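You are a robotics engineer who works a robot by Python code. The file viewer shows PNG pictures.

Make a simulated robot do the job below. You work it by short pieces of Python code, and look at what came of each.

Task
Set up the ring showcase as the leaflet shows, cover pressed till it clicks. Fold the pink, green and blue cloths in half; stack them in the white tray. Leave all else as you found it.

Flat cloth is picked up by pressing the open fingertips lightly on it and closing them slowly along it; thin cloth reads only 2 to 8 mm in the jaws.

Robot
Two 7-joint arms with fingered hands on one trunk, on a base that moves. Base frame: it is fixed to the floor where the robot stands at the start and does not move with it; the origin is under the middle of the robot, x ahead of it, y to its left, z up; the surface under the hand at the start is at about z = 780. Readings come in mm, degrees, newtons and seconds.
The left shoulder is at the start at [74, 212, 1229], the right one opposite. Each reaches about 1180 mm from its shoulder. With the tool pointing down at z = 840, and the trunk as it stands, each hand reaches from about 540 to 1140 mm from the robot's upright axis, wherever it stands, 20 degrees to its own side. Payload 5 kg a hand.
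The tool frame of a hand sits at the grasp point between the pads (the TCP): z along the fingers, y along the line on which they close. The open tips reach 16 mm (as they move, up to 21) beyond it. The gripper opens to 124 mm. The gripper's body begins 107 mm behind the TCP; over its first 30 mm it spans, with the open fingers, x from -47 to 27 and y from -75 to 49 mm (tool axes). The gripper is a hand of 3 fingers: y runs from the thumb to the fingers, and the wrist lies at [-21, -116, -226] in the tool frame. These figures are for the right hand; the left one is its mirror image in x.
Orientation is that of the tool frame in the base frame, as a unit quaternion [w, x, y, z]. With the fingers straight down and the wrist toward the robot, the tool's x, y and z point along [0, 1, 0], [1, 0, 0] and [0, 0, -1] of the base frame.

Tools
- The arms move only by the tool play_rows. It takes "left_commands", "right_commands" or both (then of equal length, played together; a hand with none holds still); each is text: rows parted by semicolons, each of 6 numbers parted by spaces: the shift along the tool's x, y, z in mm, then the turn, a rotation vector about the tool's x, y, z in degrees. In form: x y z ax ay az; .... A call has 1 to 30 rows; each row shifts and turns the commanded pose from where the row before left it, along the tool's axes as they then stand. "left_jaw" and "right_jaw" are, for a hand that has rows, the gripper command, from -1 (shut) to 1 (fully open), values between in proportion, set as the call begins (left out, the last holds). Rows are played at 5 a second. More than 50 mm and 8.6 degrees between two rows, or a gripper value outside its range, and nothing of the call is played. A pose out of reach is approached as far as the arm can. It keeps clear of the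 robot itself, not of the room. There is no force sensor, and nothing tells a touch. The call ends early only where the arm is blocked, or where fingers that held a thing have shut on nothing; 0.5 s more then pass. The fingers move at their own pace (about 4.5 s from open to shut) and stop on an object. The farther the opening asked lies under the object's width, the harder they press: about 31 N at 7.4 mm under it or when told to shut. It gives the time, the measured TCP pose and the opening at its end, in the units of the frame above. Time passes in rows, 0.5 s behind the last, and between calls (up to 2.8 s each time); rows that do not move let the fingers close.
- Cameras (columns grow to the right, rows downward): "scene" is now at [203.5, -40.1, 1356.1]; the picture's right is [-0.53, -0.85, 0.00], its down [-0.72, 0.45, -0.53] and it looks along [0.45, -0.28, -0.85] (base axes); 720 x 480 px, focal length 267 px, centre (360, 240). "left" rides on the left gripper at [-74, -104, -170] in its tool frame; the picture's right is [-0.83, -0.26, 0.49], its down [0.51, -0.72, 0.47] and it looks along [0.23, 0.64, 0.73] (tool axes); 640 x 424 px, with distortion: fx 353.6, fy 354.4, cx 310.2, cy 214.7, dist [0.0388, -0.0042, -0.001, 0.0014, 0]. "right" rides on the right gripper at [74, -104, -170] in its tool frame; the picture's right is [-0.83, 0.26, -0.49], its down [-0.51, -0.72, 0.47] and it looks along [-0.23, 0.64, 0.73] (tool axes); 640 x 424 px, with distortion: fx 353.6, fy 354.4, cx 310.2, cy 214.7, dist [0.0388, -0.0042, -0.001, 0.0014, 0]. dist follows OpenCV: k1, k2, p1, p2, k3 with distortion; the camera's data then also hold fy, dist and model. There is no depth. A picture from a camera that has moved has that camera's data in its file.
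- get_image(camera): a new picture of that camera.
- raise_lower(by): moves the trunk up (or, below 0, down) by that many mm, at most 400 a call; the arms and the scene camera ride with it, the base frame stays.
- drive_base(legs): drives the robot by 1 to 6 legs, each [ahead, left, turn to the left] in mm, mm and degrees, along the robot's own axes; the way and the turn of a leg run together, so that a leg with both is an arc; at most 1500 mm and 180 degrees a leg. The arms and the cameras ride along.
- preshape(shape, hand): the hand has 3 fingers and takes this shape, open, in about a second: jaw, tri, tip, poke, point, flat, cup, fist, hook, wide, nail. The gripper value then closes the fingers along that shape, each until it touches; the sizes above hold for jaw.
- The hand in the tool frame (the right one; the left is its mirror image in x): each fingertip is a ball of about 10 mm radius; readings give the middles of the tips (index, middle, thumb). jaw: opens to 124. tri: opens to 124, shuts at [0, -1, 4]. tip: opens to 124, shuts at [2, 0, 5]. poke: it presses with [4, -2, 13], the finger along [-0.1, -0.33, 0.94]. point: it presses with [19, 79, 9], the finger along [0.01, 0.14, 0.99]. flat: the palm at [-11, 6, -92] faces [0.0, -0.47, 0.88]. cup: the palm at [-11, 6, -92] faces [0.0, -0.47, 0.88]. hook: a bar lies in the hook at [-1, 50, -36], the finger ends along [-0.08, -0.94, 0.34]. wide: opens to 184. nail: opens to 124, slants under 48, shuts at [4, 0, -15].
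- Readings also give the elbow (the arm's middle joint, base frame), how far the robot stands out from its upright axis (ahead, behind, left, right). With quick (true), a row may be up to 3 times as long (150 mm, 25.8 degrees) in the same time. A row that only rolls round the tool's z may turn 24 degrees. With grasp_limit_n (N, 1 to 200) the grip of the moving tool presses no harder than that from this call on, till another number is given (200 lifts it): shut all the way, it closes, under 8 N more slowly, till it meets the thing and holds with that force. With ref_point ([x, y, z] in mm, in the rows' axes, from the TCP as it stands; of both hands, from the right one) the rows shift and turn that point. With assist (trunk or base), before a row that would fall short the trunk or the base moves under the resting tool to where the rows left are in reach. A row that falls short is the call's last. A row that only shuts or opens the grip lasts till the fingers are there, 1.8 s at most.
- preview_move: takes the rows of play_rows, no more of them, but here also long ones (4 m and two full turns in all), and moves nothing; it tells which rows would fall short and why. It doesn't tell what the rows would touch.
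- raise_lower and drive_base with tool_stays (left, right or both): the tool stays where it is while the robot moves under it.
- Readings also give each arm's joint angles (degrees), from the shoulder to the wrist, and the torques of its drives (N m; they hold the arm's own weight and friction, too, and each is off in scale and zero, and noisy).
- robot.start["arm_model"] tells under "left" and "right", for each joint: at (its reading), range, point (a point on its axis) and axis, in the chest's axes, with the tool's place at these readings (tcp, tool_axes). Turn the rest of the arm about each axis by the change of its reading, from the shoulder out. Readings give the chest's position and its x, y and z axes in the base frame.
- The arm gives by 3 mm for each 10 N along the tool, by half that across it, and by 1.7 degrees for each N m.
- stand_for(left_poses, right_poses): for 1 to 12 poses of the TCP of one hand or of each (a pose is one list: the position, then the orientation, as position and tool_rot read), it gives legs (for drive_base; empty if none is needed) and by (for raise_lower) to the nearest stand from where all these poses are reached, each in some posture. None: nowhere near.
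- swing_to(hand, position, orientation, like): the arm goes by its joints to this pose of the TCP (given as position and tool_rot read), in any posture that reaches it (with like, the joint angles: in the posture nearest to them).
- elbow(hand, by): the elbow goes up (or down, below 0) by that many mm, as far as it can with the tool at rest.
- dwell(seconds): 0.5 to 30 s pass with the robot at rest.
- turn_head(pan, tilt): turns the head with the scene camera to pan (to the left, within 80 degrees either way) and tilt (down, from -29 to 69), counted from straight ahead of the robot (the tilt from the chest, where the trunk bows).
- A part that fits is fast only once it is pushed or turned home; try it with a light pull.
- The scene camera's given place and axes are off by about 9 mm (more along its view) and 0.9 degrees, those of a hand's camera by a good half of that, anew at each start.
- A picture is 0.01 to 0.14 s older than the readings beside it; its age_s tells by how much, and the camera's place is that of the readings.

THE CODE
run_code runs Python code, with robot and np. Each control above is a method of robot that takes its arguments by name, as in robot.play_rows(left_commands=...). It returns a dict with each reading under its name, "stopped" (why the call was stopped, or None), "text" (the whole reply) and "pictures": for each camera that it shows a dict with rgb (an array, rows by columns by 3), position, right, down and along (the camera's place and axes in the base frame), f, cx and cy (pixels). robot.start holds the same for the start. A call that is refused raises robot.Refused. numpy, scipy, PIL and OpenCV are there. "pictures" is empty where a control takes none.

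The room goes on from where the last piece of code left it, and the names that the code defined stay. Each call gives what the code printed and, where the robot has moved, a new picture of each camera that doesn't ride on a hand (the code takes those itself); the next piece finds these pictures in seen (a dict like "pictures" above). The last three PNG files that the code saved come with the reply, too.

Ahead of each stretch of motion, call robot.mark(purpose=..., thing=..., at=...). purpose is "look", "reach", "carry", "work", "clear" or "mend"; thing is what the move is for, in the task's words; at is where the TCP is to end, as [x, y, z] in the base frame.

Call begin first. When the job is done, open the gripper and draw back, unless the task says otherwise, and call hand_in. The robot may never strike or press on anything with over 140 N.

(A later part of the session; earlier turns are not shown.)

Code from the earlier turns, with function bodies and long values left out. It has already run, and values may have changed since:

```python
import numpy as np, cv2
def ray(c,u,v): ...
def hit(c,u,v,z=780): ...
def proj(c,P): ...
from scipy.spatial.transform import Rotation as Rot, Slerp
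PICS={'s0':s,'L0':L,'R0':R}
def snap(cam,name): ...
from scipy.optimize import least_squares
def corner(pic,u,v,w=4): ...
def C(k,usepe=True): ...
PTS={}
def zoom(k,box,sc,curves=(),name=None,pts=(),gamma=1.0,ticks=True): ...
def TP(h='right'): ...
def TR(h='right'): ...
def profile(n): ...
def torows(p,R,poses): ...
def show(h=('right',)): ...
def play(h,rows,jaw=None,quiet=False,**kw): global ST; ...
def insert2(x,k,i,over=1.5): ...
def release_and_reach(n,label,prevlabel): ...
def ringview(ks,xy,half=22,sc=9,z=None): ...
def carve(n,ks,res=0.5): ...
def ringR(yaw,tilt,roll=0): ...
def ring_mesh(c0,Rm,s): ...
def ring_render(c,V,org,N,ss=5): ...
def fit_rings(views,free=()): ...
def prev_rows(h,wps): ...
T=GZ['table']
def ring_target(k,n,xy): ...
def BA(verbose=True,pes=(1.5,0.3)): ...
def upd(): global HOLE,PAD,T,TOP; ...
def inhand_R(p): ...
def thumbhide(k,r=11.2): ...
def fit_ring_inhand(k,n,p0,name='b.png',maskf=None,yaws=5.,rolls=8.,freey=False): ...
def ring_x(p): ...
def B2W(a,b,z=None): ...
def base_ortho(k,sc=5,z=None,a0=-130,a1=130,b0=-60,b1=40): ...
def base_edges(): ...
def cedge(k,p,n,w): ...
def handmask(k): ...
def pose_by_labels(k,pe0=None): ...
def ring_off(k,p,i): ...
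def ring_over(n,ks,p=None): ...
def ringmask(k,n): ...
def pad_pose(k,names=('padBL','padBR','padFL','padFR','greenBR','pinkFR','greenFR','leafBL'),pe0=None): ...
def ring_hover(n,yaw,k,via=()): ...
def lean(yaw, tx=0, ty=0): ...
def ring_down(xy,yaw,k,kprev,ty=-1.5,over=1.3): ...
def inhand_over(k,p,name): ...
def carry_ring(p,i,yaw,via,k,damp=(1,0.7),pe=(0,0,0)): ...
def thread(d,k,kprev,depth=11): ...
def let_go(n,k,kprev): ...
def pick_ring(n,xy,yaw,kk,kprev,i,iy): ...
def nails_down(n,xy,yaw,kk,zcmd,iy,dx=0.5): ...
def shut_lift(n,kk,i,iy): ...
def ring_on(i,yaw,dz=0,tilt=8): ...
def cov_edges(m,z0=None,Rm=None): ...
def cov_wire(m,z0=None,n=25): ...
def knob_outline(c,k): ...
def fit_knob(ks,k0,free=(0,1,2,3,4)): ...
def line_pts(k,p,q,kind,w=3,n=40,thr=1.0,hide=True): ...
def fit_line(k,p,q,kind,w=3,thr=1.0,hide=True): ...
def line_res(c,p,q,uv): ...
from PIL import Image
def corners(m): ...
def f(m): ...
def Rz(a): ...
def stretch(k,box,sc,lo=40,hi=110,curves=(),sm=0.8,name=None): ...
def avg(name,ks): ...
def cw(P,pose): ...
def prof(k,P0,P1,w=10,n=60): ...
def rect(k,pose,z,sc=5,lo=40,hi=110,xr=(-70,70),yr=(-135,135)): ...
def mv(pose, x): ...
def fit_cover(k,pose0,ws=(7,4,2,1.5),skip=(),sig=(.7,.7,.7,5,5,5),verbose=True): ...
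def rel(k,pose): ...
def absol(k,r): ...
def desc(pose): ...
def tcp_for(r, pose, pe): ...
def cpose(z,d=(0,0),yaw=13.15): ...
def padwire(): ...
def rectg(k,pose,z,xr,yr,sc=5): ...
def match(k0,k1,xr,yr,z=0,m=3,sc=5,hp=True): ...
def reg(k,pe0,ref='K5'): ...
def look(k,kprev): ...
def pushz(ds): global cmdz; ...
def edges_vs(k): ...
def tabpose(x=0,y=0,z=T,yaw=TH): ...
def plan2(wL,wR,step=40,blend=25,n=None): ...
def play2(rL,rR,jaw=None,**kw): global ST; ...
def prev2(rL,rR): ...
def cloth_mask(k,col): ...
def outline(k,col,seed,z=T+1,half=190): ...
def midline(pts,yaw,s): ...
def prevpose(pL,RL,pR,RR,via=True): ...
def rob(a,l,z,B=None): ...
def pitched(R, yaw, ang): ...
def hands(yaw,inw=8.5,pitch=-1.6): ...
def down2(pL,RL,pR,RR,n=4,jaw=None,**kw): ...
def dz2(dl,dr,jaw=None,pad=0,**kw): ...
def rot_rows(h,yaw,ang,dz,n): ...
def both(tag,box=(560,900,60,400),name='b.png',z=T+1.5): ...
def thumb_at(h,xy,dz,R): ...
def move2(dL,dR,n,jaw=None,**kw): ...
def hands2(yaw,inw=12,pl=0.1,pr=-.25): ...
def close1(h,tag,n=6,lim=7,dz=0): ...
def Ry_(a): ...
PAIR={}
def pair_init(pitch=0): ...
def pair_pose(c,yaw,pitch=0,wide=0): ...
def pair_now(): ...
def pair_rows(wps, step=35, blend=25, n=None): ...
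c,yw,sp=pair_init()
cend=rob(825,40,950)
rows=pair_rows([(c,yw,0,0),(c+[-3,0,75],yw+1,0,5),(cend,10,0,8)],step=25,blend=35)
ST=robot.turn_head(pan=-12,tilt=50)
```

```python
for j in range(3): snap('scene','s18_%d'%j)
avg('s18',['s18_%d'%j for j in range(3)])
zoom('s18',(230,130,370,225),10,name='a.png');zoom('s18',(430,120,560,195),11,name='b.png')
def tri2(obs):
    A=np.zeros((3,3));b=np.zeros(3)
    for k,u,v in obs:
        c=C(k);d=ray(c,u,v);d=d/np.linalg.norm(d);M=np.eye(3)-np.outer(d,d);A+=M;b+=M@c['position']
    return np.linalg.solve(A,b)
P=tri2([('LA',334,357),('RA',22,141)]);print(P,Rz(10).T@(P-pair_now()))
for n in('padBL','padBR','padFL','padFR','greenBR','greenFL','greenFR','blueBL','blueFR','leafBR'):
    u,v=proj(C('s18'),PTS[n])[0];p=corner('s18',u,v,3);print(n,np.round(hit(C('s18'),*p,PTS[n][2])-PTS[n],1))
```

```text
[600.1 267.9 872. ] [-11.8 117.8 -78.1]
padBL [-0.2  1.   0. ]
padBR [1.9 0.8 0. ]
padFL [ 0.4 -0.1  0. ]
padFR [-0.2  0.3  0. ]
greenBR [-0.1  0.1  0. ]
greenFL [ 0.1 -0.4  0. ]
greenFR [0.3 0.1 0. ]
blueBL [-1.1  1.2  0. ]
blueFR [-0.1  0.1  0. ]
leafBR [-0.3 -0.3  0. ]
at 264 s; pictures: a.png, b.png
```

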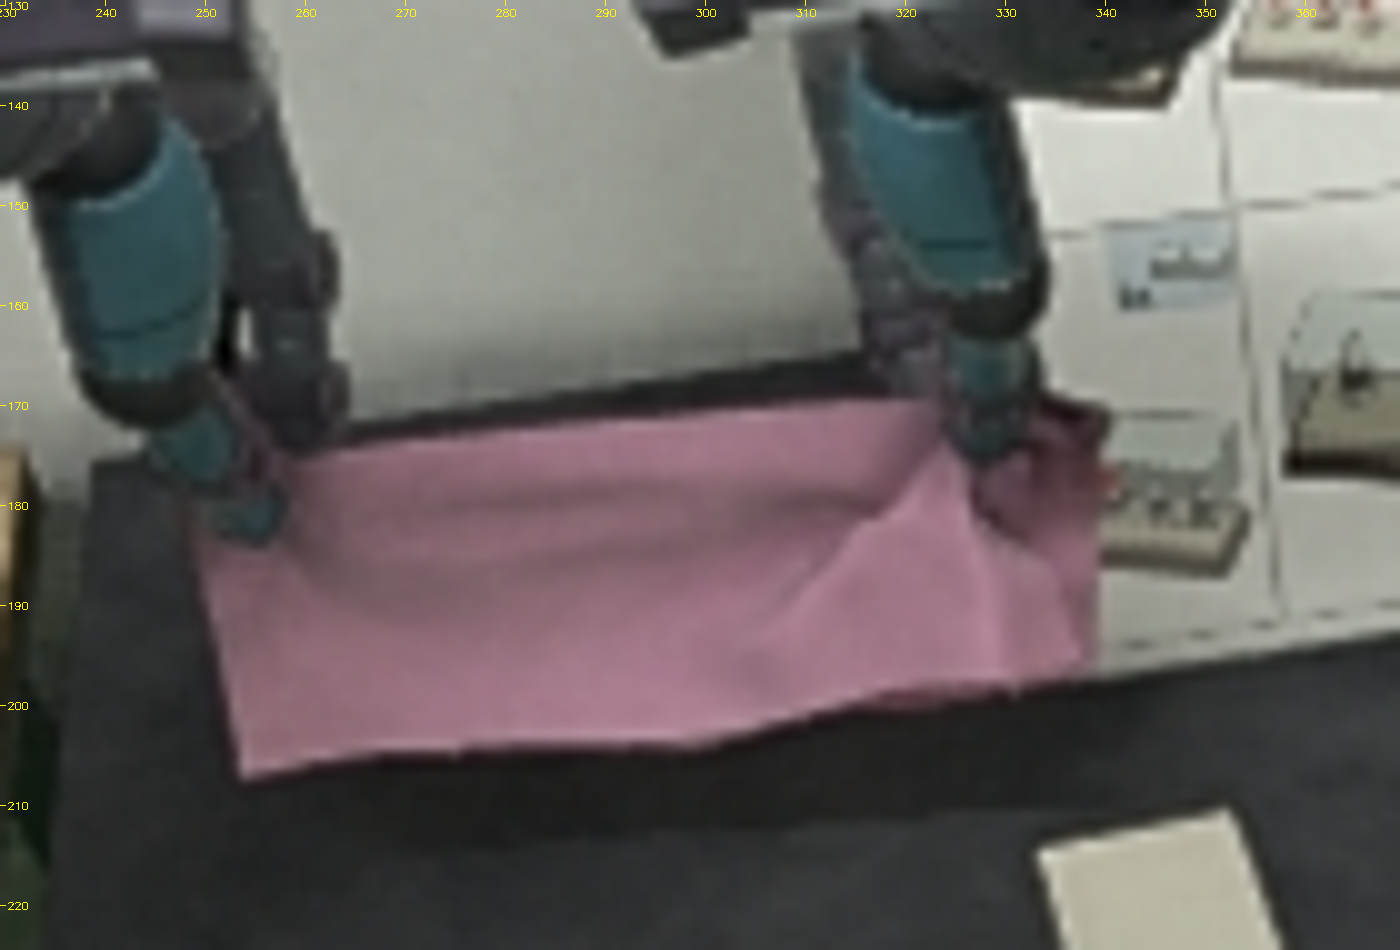

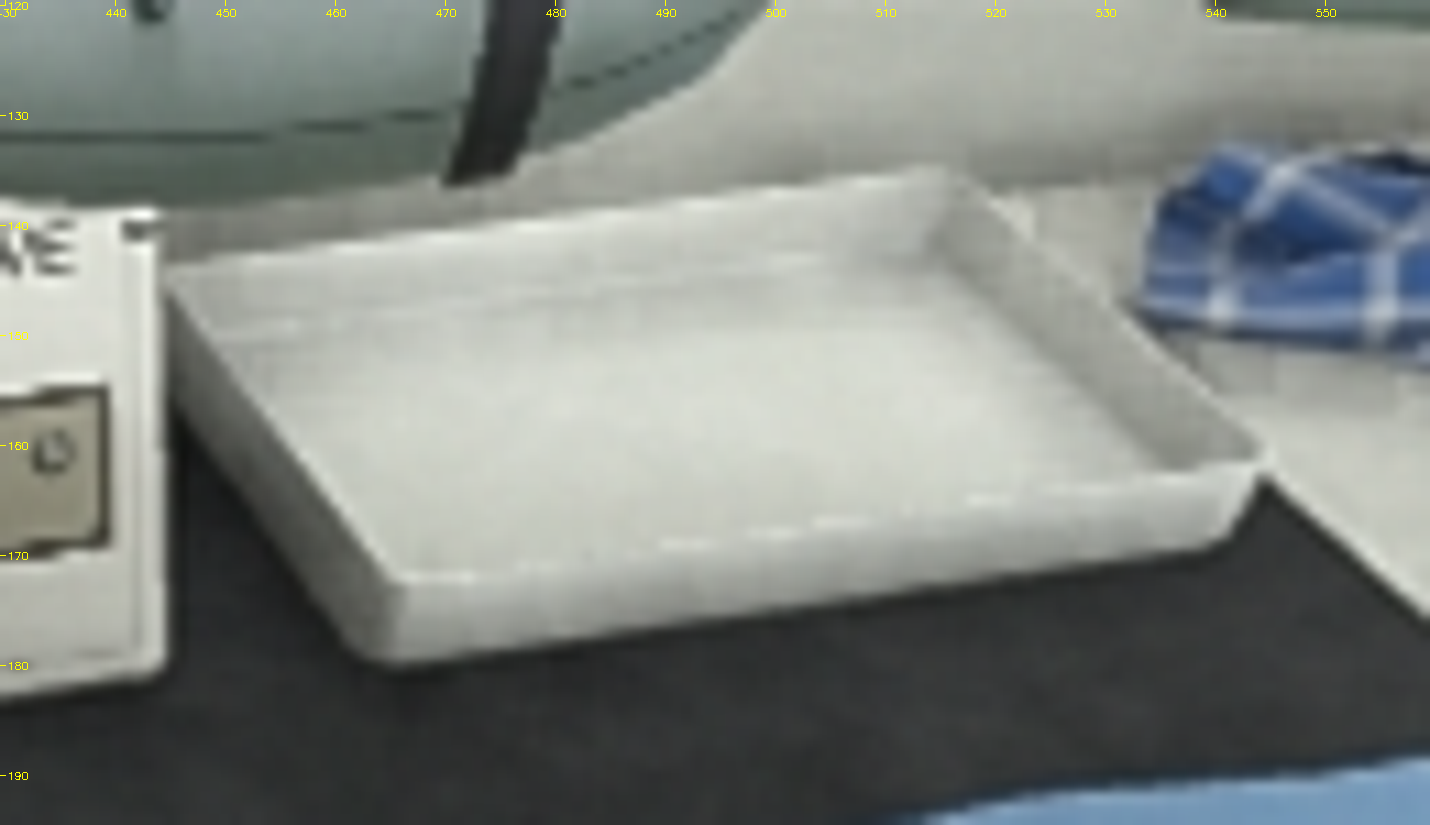

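```python
ST=robot.drive_base(legs=[[0,-620,0]]);print(ST['text'][-700:]);show(('left','right'))
for j in range(3): snap('scene','s19_%d'%j)
avg('s19',['s19_%d'%j for j in range(3)])
both('B',box=(640,1100,-740,-300))
Image.fromarray(np.hstack([PICS['LB']['rgb'],PICS['RB']['rgb']])).save('a.png')
```

```text
.46]
left_elbow: [275.9, -116.0, 1024.1]
right_position: [774.2, -542.2, 948.9]
right_tool_rot: [0.0, 0.546, 0.838, 0.002]
right_finger_gap: 9.2
right_shape: jaw
right_fingertips: [[7.5, 11.7, 3.9], [-14.4, 11.9, 2.0], [0.0, -5.7, 0.4]]
right_joint angles: [120.1, 36.8, -99.3, 99.3, 57.8, -60.2, 61.6]
right_joint torques: [43.45, 0.24, 21.68, -0.43, -1.33, 0.06, 0.22]
right_elbow: [523.9, -1021.0, 1236.9]
trunk travel left (down, up): [-423.0, 140.0]
robot x, y, heading: [-41.5, -660.3, 11.9]
stands out: [900.0, 260.0, 560.0, 550.0]
chest position: [13.4, -649.1, 1237.9]
chest axes: [[0.8634, 0.1842, -0.4698], [-0.209, 0.9779, -0.0005], [0.4593, 0.0986, 0.8828]]
head pan, tilt: [-12.1, 50.1]
left t 270.1 p [ 742.8 -360.9  951.3] yaw -0.2 z-axis [0.001, 0.001, -1.0] gap 7.0 [[-9.5, 12.2, 5.5], [15.4, 12.8, 2.2], [0.5, -4.8, 1.1]] q [84.4, 35.4, -48.7, 99.5, 43.3, -81.8, 34.1] tau [37.87, 6.4, 21.87, 1.59, -1.03, 1.32, 0.46] stopped None
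right t 270.1 p [ 774.2 -542.2  948.9] yaw 23.8 z-axis [0.002, 0.003, -1.0] gap 9.2 [[7.5, 11.7, 3.9], [-14.4, 11.9, 2.0], [0.0, -5.7, 0.4]] q [120.1, 36.8, -99.3, 99.3, 57.8, -60.2, 61.6] tau [43.45, 0.24, 21.68, -0.43, -1.33, 0.06, 0.22] stopped None
at 270 s; pictures: scene, b.png, a.png
```

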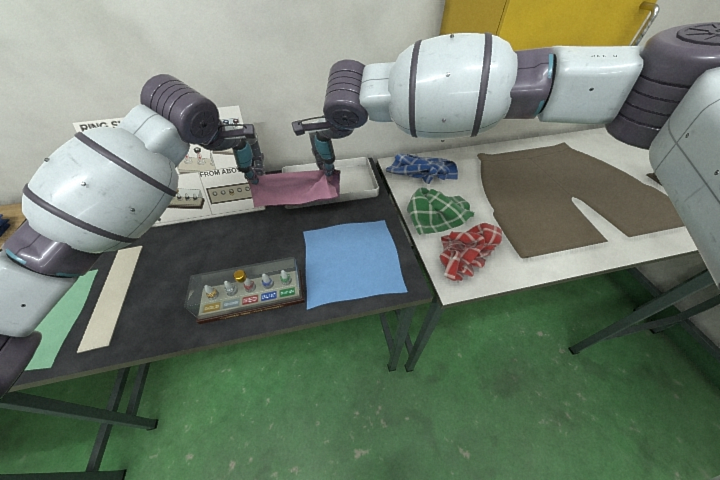

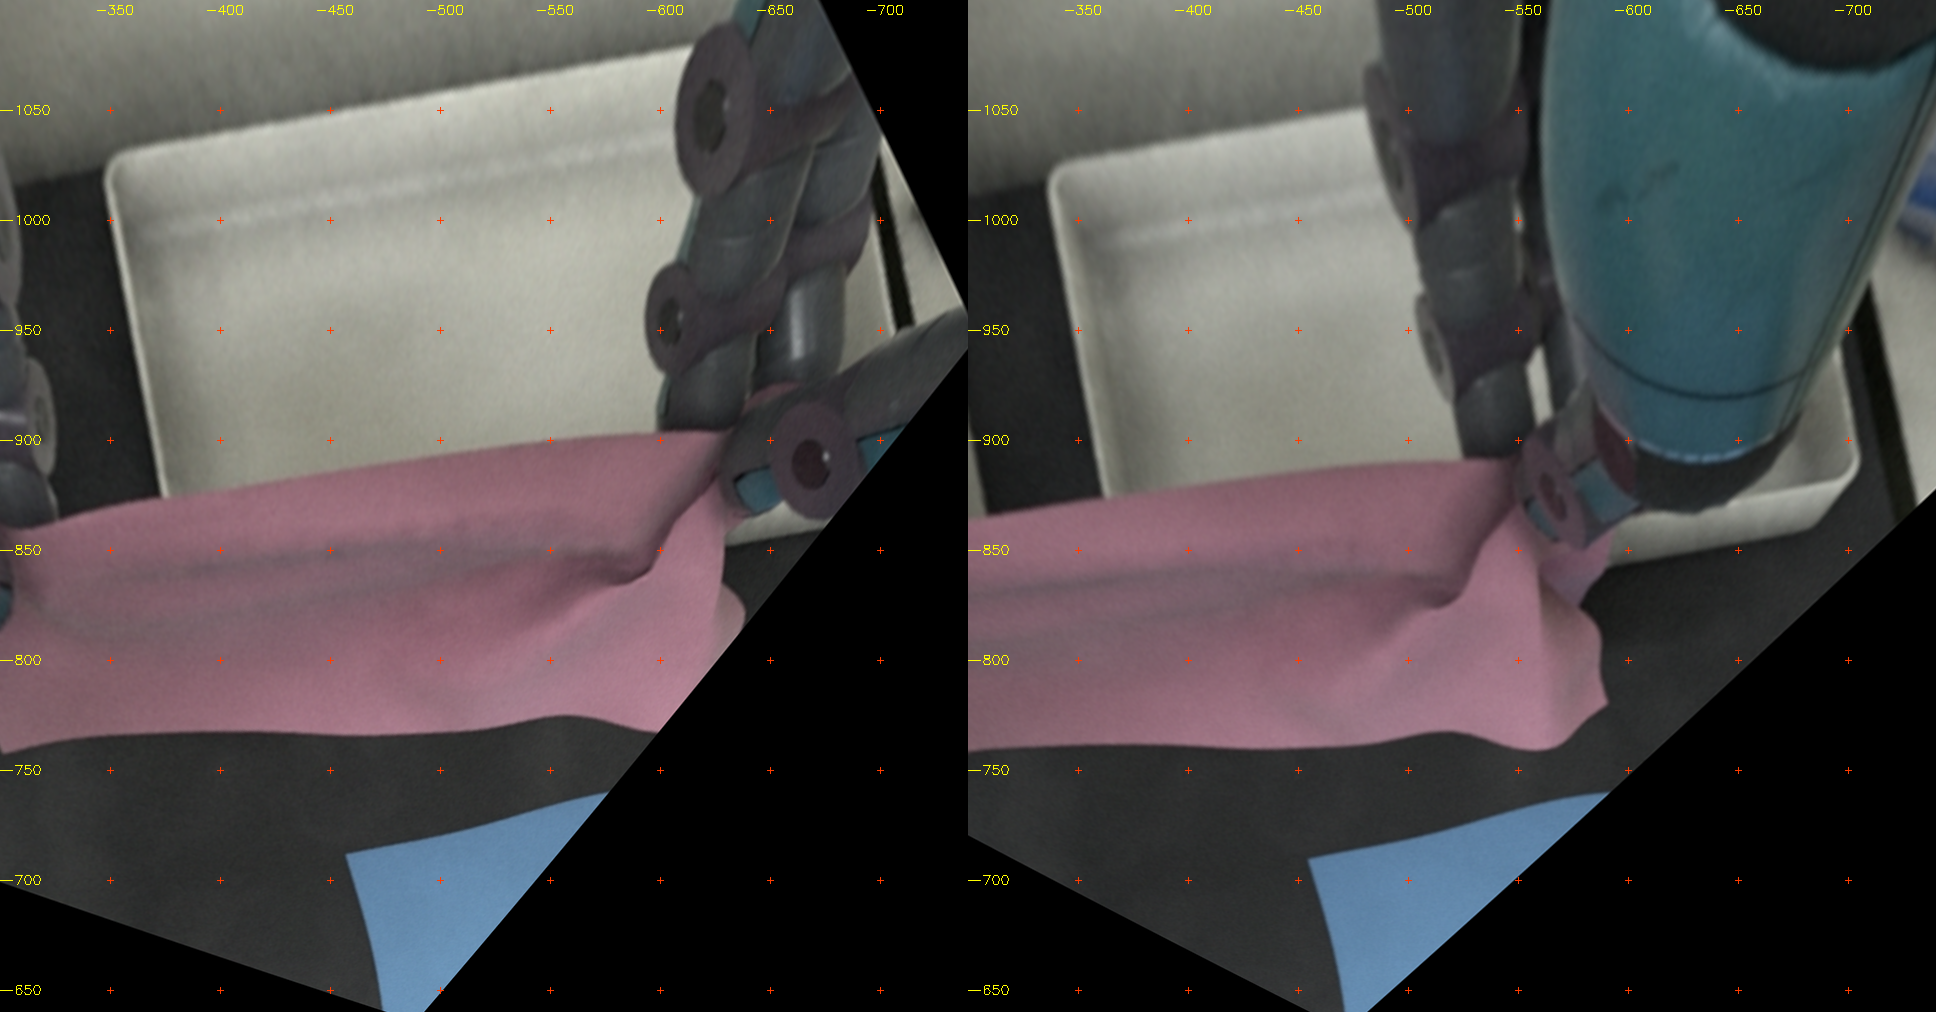

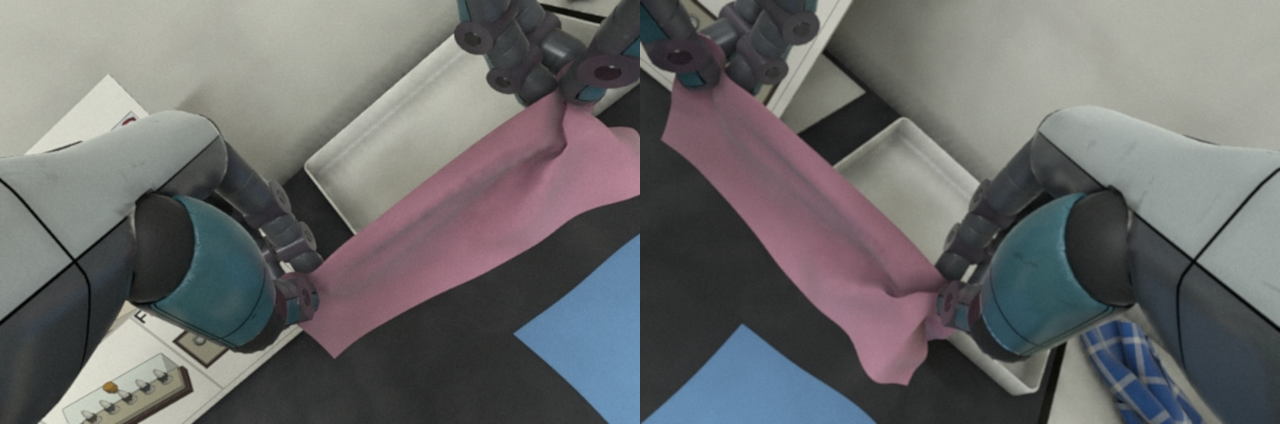

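```python
print('odometry check',[(n,np.round(hit(C('s19'),*corner('s19',*proj(C('s19'),PTS[n])[0],3),PTS[n][2])-PTS[n],1)[:2].tolist()) for n in('blueBL','blueFL','blueFR','padFR','padBR')])
def trayrect(m,z):
    P=(np.array([m[0],m[1],z]),Rz(m[2]));cs=[(-m[3],-m[4]),(m[3],-m[4]),(m[3],m[4]),(-m[3],m[4])]
    return np.vstack([cw(np.linspace([*cs[i],0],[*cs[(i+1)%4],0],30),P) for i in range(4)])
for h in(32,36,40):
    print(h,'BL',[np.round(hit(C(k),u,v,T+h)[:2]).tolist() for k,u,v in(('LB',303,164),('RB',264,116.5),('s18',443.5,144.5))],'FR',[np.round(hit(C(k),u,v,T+h)[:2]).tolist() for k,u,v in(('RB',398.5,391),('s18',545,161.5))])
zoom('s19',(270,140,400,225),11,name='a.png')
Image.fromarray(np.hstack([zoom('LB',(280,10,560,250),3),zoom('RB',(170,100,450,424),2.222)[:720]])).save('b.png') if False else None
zoom('RB',(170,100,450,424),3,name='b.png');zoom('LB',(280,0,640,250),3.5,name='c.png')
```

```text
odometry check [('blueBL', [2.4, -2.0]), ('blueFL', [3.2, -4.0]), ('blueFR', [3.5, -3.3]), ('padFR', [3.4, -1.4]), ('padBR', [3.2, -2.0])]
32 BL [[994.0, -356.0], [988.0, -353.0], [986.0, -353.0]] FR [[868.0, -690.0], [859.0, -686.0]]
36 BL [[989.0, -357.0], [984.0, -356.0], [979.0, -351.0]] FR [[865.0, -688.0], [853.0, -681.0]]
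40 BL [[984.0, -358.0], [980.0, -358.0], [973.0, -349.0]] FR [[862.0, -685.0], [847.0, -676.0]]
at 270 s; pictures: a.png, b.png, c.png
```

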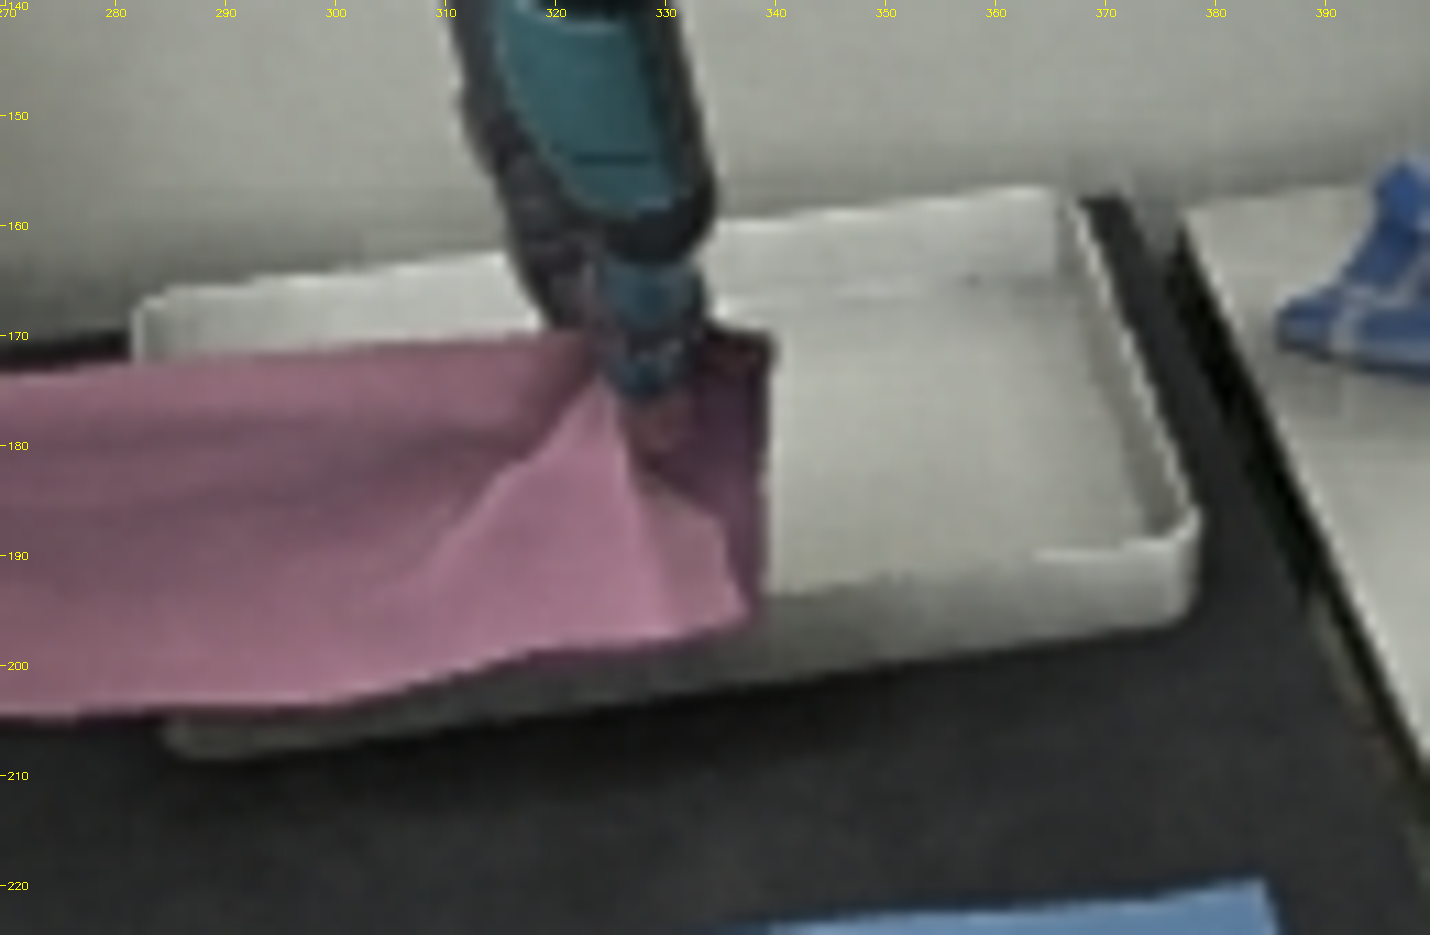

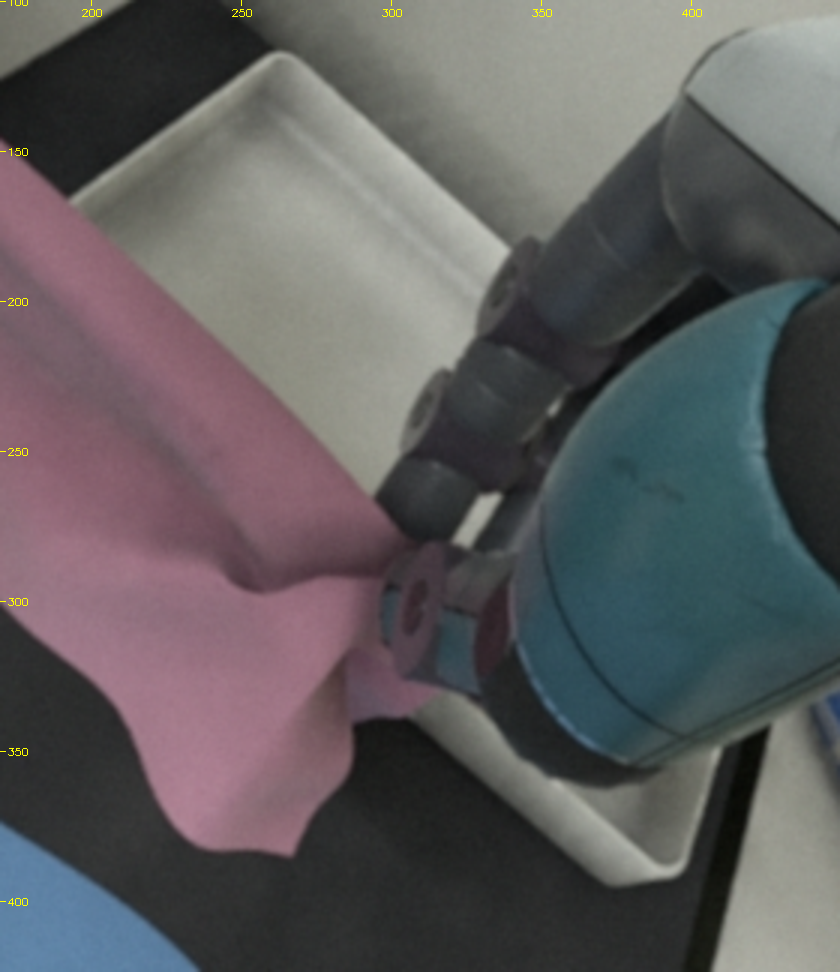

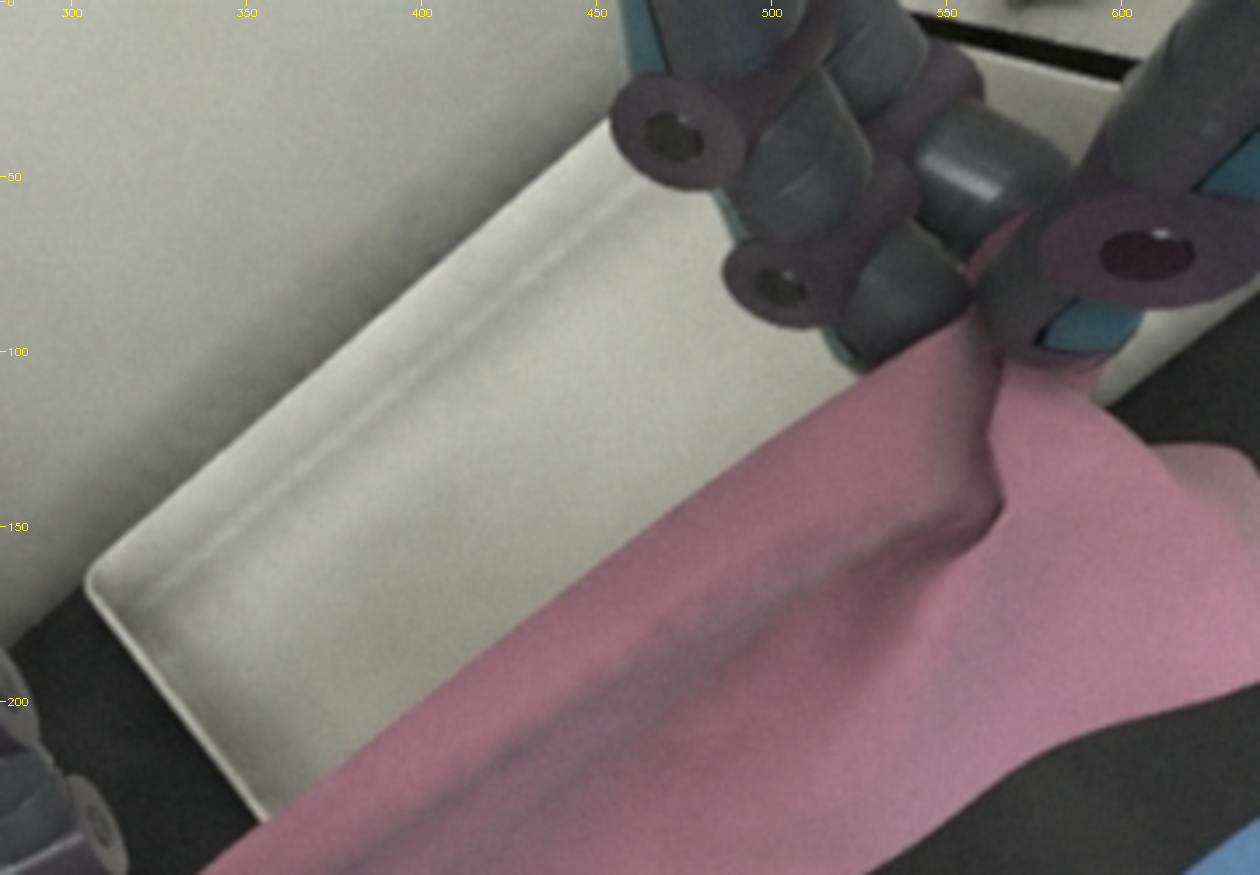

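```python
ob=[('s19',290,208.2,'F',0),('s19',370,197.2,'F',0),('RB',310,340.5,'F',0),('RB',370,391.5,'F',0),('s19',366,189.6,'F',1),('RB',365,372,'F',1),('RB',385,388,'F',1),
('s19',290,165.3,'B',1),('s19',358,156.8,'B',1),('LB',320,152,'B',1),('LB',450,35.5,'B',1),('RB',275,122.5,'B',1),('RB',335,178,'B',1),
('LB',310,176.5,'L',1),('LB',353,234,'L',1),('RB',250,123.5,'L',1),('RB',195,164,'L',1),('s19',281.5,171,'L',1),('s19',369.5,161,'R',1),('s19',377.8,184,'R',1),('RB',408.5,352,'R',1),('RB',400.5,383,'R',1),('LB',570,17.5,'R',1)]
def ftray(m):
    r=[]
    for k,u,v,e,top in ob:
        P=Rz(m[2]).T@(hit(C(k),u,v,T+m[5]*top+1.5*(1-top))-np.array([m[0],m[1],0]))
        r.append({'F':P[0]+m[3],'B':P[0]-m[3],'L':P[1]-m[4],'R':P[1]+m[4]}[e])
    return np.array(r)
so=least_squares(ftray,[925,-522,10,92,153,35],loss='soft_l1');TRAY=so.x;print(np.round(TRAY,1),np.round(so.fun,1))
def TW(d,l,z): return np.r_[TRAY[:2],z]+Rz(TRAY[2])@np.array([d-(TRAY[3]-3),l,0])   # d from the inner front wall
def toT(P): q=Rz(TRAY[2]).T@(np.array(P)-np.r_[TRAY[:2],0]);return q+[TRAY[3]-3,0,0]
print('wall',toT(hit(C('s19'),370,157.5,T)),toT(hit(C('s19'),275,170,T)),toT(hit(C('LB'),290,181,T)))
print('leaflet right edge',toT(hit(C('s19'),*corner('s19',*proj(C('s19'),PTS['leafBR']+[3,-3,0])[0],3),T)),toT(tri2([('s19',239,106),('LB',108,74)])))
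print('hands',toT(TP('left')),toT(TP('right')))
```

```text
[ 926.7 -521.6   10.2   94.   154.4   34.2] [ 0.6 -0.7  0.4  1.2  1.4 -3.6 -2.4  0.4  1.3 -5.5  1.4 -0.1 -2.1 -1.2
 -0.5  2.6  1.7 -0.7 -4.4 -3.2  2.9  1.1  0.2]
wall [ 223.8 -177.1  778.9] [219.1 185.3 778.9] [213.6 182.6 778.9]
leaflet right edge [ 14.9 216.4 778.9] [ 144.1  215.8 1045.4]
hands [-61.5 190.8 951.3] [-62.8   6.8 948.9]
at 270 s; pictures: none, as the robot has not moved
```

```python
c,yw,sp=pair_init();ty=TRAY[2];print(c,yw,sp)
robot.mark(purpose='carry',thing='pink cloth into the white tray',at=TW(128,-92,808).tolist())
rows=pair_rows([(c,yw,0,0),(TW(-55,2,893),ty,0,0),(TW(-10,2,856),ty,2,0),(TW(70,2,843),ty,5,0),(TW(100,2,832),ty,5,0)],step=20,blend=30)
print(len(rows[0]));play2(*rows)
def tray_view(tag,name='b.png',z=T+5):
    snap('left','L'+tag);snap('right','R'+tag);snap('scene','S'+tag)
    P=(TW(0,0,0),Rz(TRAY[2]))
    ims=[rect(h+tag,P,z,sc=2.2,lo=0,hi=230,xr=(-30,220),yr=(-170,170)) for h in 'LRS']
    Image.fromarray(np.vstack([np.hstack(ims[:2]),np.hstack([ims[2],cv2.resize(zoom('S'+tag,(260,130,405,237),5.2,ticks=False),ims[2].shape[1::-1])])])).save(name)
    Image.fromarray(np.hstack([PICS['L'+tag]['rgb'],PICS['R'+tag]['rgb']])).save('a.png')
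tray_view('C');print(toT(TP('left')),toT(TP('right')))
```

```text
[ 758.5 -451.6  950.1] 9.82579127305946 184.0147004997156
17
left t 274.1 p [ 918.7 -428.7  833.1] yaw 0.0 z-axis [-0.086, -0.013, -0.996] gap 7.0 [[-9.5, 12.2, 5.5], [15.4, 12.8, 2.2], [0.5, -4.8, 1.1]] q [91.7, 11.4, -53.4, 54.1, 40.4, -66.7, 21.5] tau [49.18, -0.96, 16.09, 6.34, -0.19, 1.43, 0.61] stopped None
right t 274.1 p [ 950.9 -608.5  830.7] yaw 24.2 z-axis [-0.086, -0.008, -0.996] gap 9.2 [[7.5, 11.7, 3.9], [-14.4, 11.9, 2.0], [0.0, -5.7, 0.4]] q [111.1, 27.5, -99.0, 59.4, 77.8, -46.0, 27.2] tau [50.34, 1.64, 17.28, -0.19, -0.64, 1.04, 0.26] stopped None
[ 99.6  92.9 833.1] [ 99.4 -89.8 830.7]
at 274 s; pictures: scene, b.png, a.png
```

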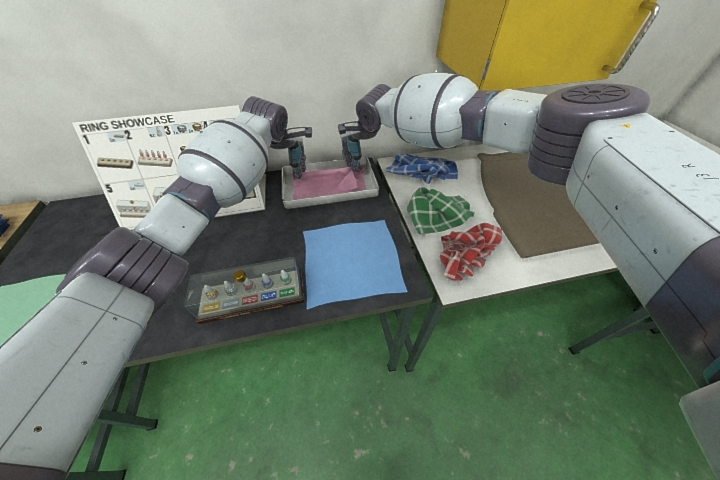

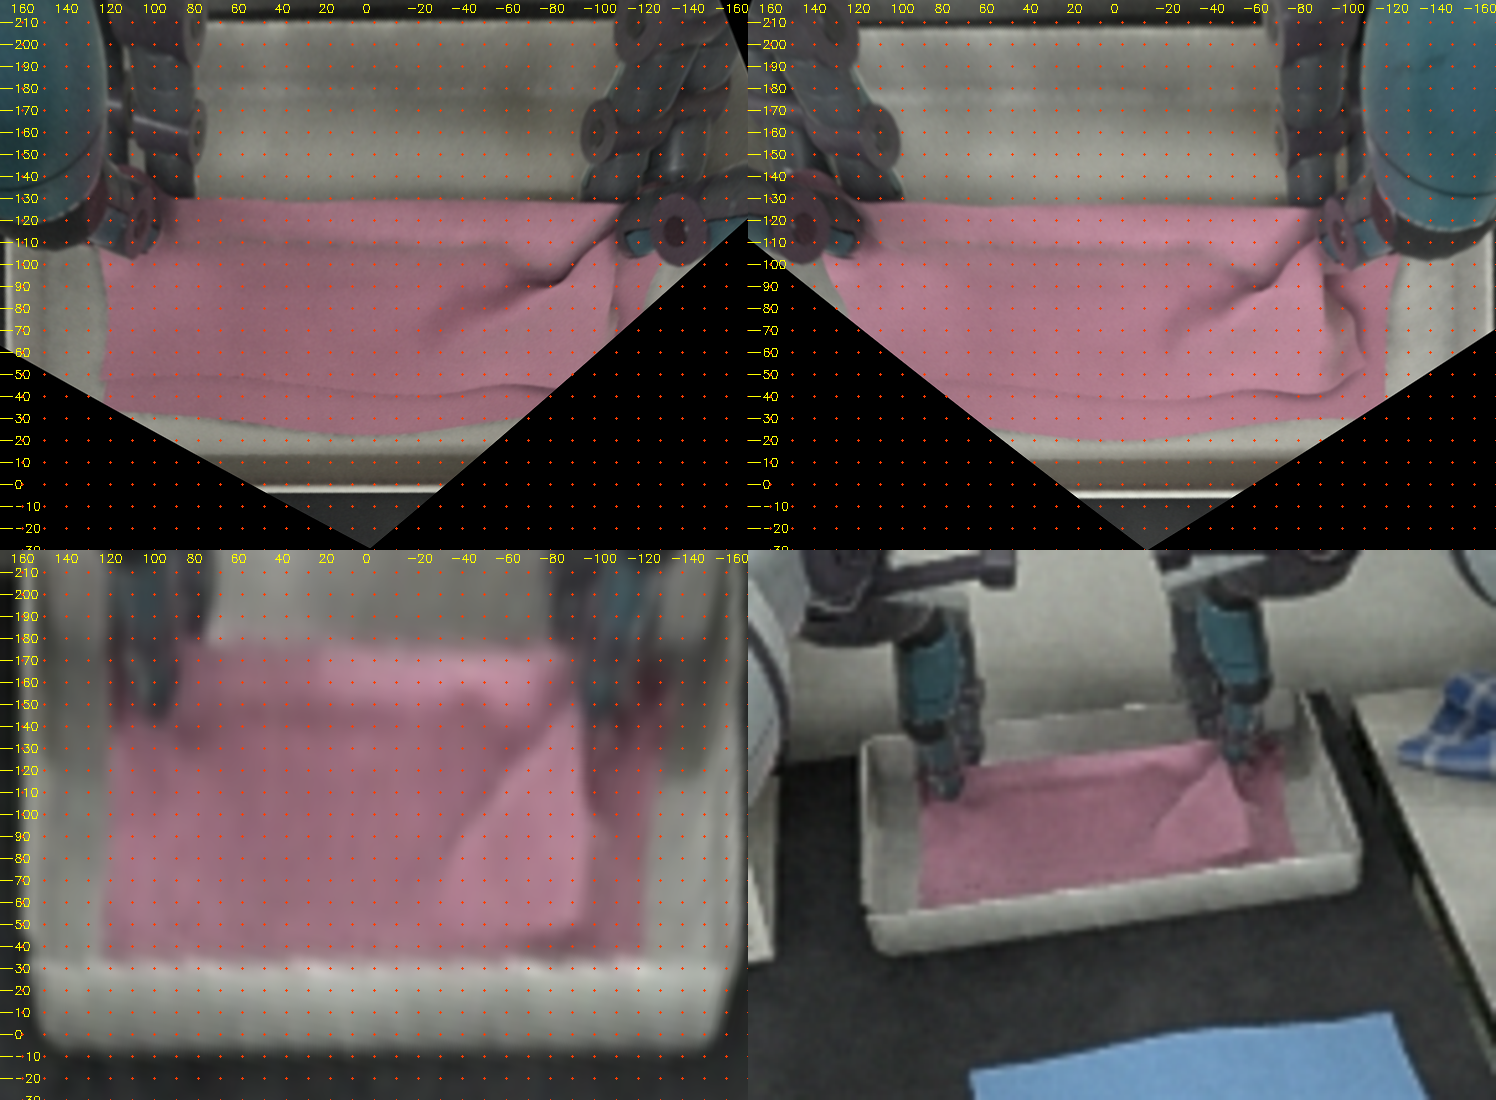

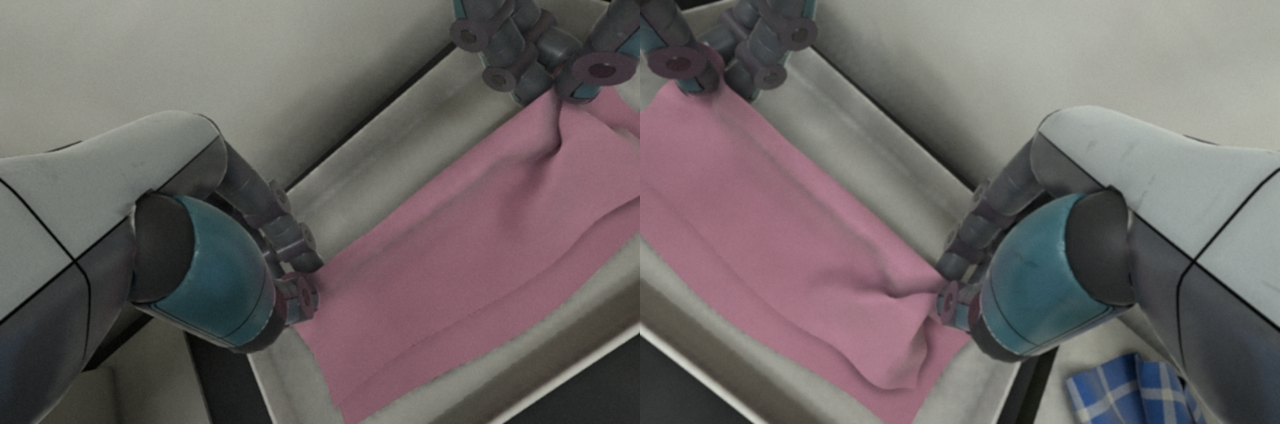

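```python
c=pair_now()
rows=pair_rows([(c,ty,5,0),(TW(121,2,806),ty,5,2)],n=5)
play2(*rows)
robot.mark(purpose='clear',thing='pink cloth in the tray',at=TW(125,-92,835).tolist())
z6=[np.zeros(6)]
play2(z6*3,z6*3,jaw=30,grasp_limit_n=200)
tray_view('D');print(toT(TP('left')),toT(TP('right')))
```

```text
left t 275.5 p [ 940.3 -423.6  807.6] yaw 0.1 z-axis [-0.085, -0.011, -0.996] gap 7.0 [[-9.5, 12.2, 5.5], [15.4, 12.8, 2.2], [0.5, -4.8, 1.1]] q [92.8, 8.0, -52.9, 44.8, 40.9, -61.8, 17.4] tau [49.63, 1.4, 14.74, 5.72, -0.66, 1.33, 0.44] stopped None
right t 275.5 p [ 972.8 -605.3  805.3] yaw 24.2 z-axis [-0.087, -0.006, -0.996] gap 9.0 [[7.5, 11.7, 3.9], [-14.4, 11.9, 2.0], [0.0, -5.7, 0.4]] q [108.4, 23.7, -97.2, 50.9, 80.2, -44.6, 21.3] tau [51.37, 2.83, 14.81, -0.56, -0.88, 0.87, 0.19] stopped None
left t 277.0 p [ 939.9 -422.5  807.6] yaw 0.1 z-axis [-0.085, -0.011, -0.996] gap 30.5 [[-10.1, 25.3, 5.0], [15.2, 24.0, 4.1], [-0.1, -26.0, 4.5]] q [92.8, 8.1, -53.0, 44.9, 40.8, -61.9, 17.5] tau [49.44, -3.45, 14.23, 5.68, 0.04, 1.57, 0.76] stopped None
right t 277.0 p [ 972.7 -605.8  805.3] yaw 24.2 z-axis [-0.087, -0.01, -0.996] gap 29.7 [[8.2, 24.5, 4.5], [-15.1, 24.1, 4.5], [0.1, -27.2, 4.2]] q [108.4, 23.8, -97.3, 51.0, 80.0, -44.6, 21.4] tau [50.93, 0.15, 16.11, 0.26, -0.28, 1.18, 0.28] stopped None
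[121.6  95.2 807.6] [121.3 -91.  805.3]
at 277 s; pictures: scene, b.png, a.png
```

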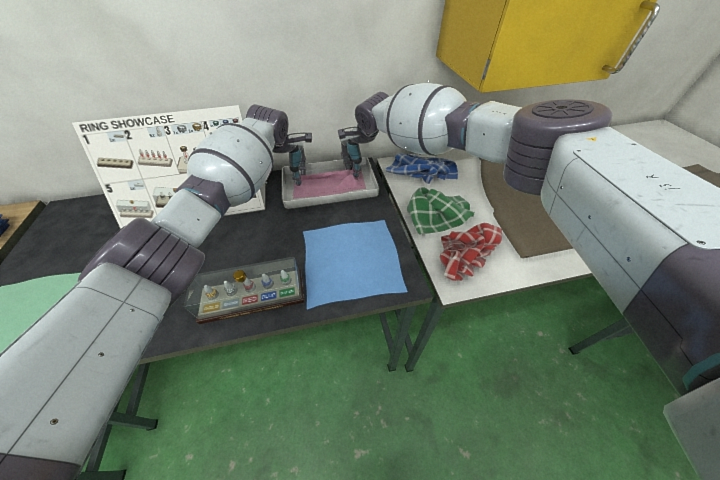

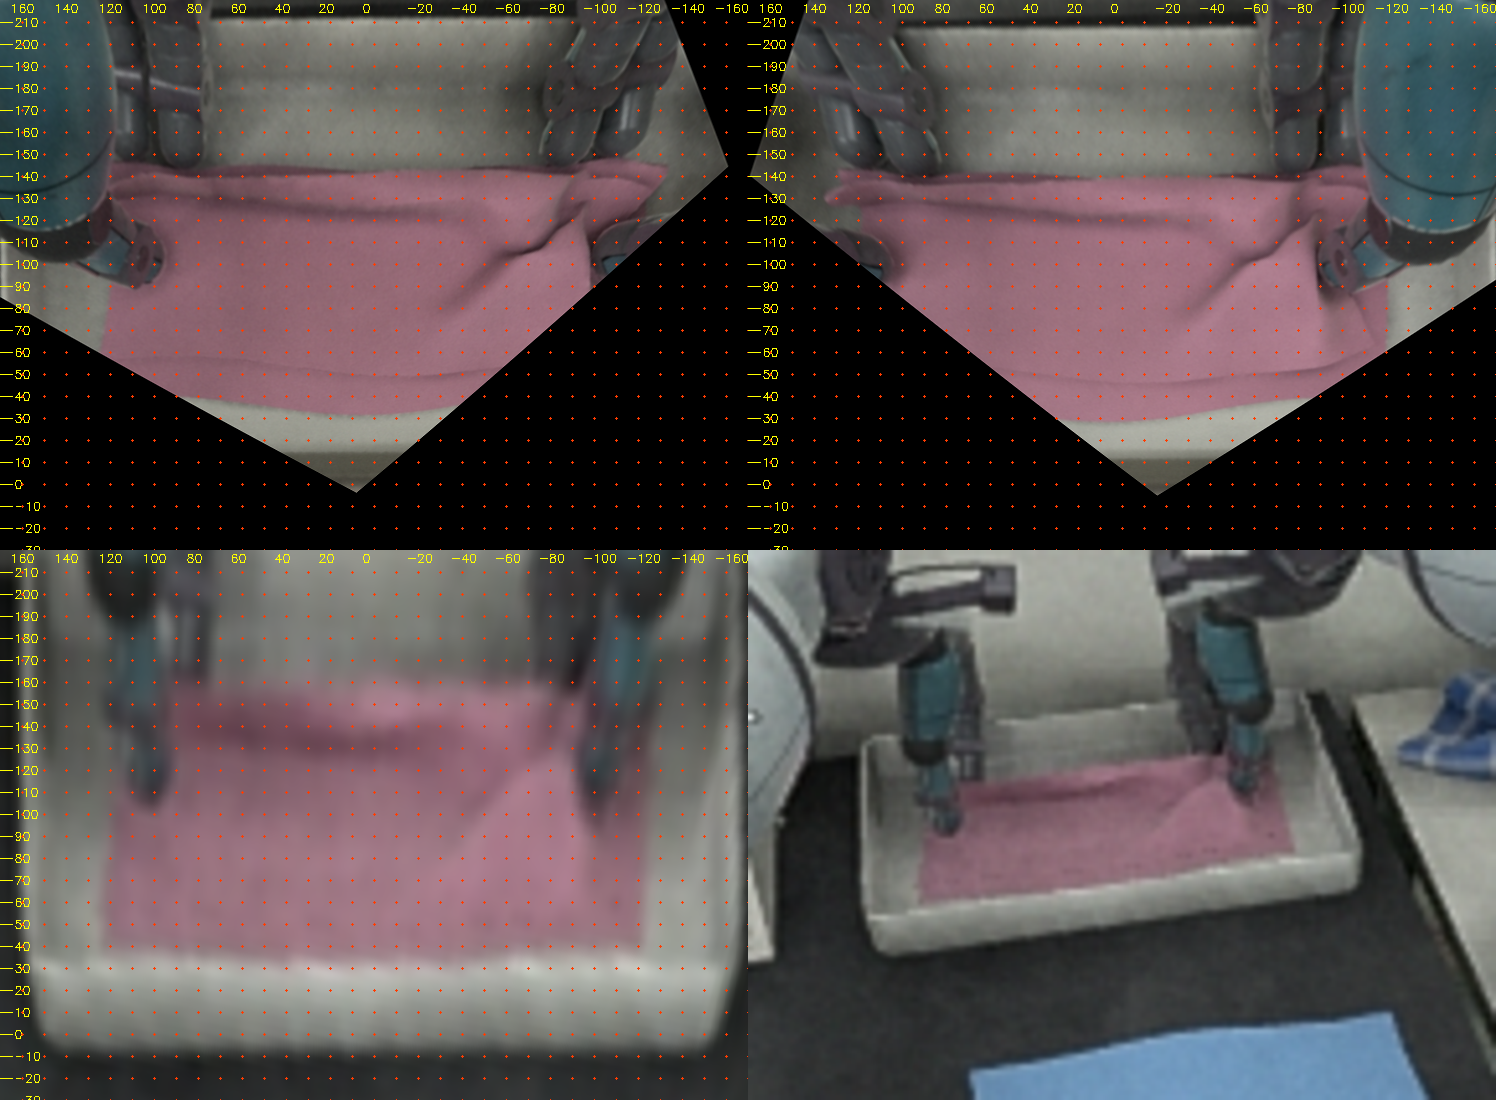

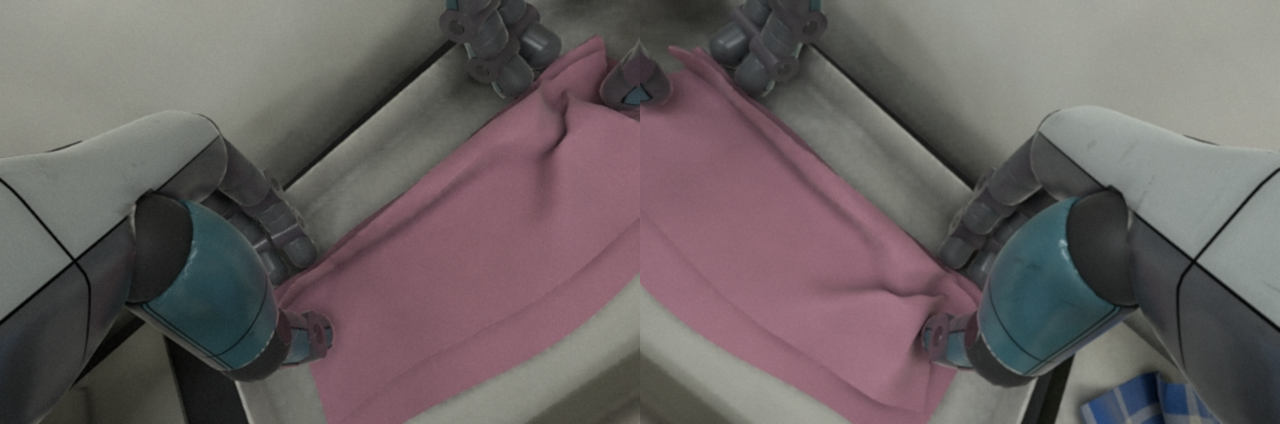

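```python
def tp(d,l,z,pitch,inw=12,h='left'):
    yaw=TRAY[2];R_=lean(yaw+(-inw if h=='left' else inw),0,0);return TW(d,l,z),pitched(R_,yaw,pitch)
robot.mark(purpose='work',thing='even out the pink cloth\'s upper layer',at=TW(80,-84,800).tolist())
wL=[tp(120,95,838,5),tp(84,94,836,8),tp(80,93,812,8)];wR=[tp(120,-91,836,5,h='right'),tp(84,-86,834,8,h='right'),tp(80,-85,810,8,h='right')]
play2(*plan2(wL[:1],wR[:1],n=3))
play2(*plan2(wL[1:],wR[1:],step=16,blend=12),jaw=20)
tray_view('E');print(toT(TP('left')),toT(TP('right')))
```

```text
left t 278.2 p [ 938.4 -422.7  838.2] yaw -1.6 z-axis [-0.085, -0.019, -0.996] gap 30.5 [[-10.1, 25.3, 5.0], [15.2, 24.0, 4.1], [-0.1, -26.0, 4.5]] q [94.0, 9.4, -53.3, 47.4, 43.2, -63.8, 16.4] tau [50.31, -1.11, 16.35, 5.56, 0.22, 1.65, 0.49] stopped None
right t 278.2 p [ 971.7 -606.7  835.6] yaw 22.4 z-axis [-0.078, -0.015, -0.997] gap 29.7 [[8.2, 24.5, 4.5], [-15.1, 24.1, 4.5], [0.1, -27.2, 4.2]] q [110.5, 25.0, -97.7, 54.2, 77.7, -46.8, 25.9] tau [51.18, -0.19, 17.22, -0.13, -0.27, 1.05, 0.29] stopped None
left t 279.7 p [ 899.1 -432.6  811.7] yaw -2.2 z-axis [-0.135, -0.024, -0.991] gap 17.9 [[-8.8, 19.1, 4.9], [15.4, 18.9, 5.5], [0.0, -20.3, 2.8]] q [90.2, 12.2, -53.5, 55.1, 42.9, -67.8, 19.3] tau [47.65, -2.0, 16.33, 5.9, 0.16, 1.46, 0.59] stopped None
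right t 279.7 p [ 931.2 -606.9  810.2] yaw 22.2 z-axis [-0.136, -0.027, -0.99] gap 19.6 [[7.7, 18.7, 6.1], [-15.1, 19.8, 4.9], [-1.1, -20.6, 2.7]] q [110.3, 27.3, -99.8, 60.6, 76.8, -48.3, 31.0] tau [49.42, -0.24, 18.34, -0.16, -0.32, 0.95, 0.23] stopped None
[ 79.6  92.5 811.7] [ 80.3 -84.7 810.2]
at 280 s; pictures: scene, b.png, a.png
```

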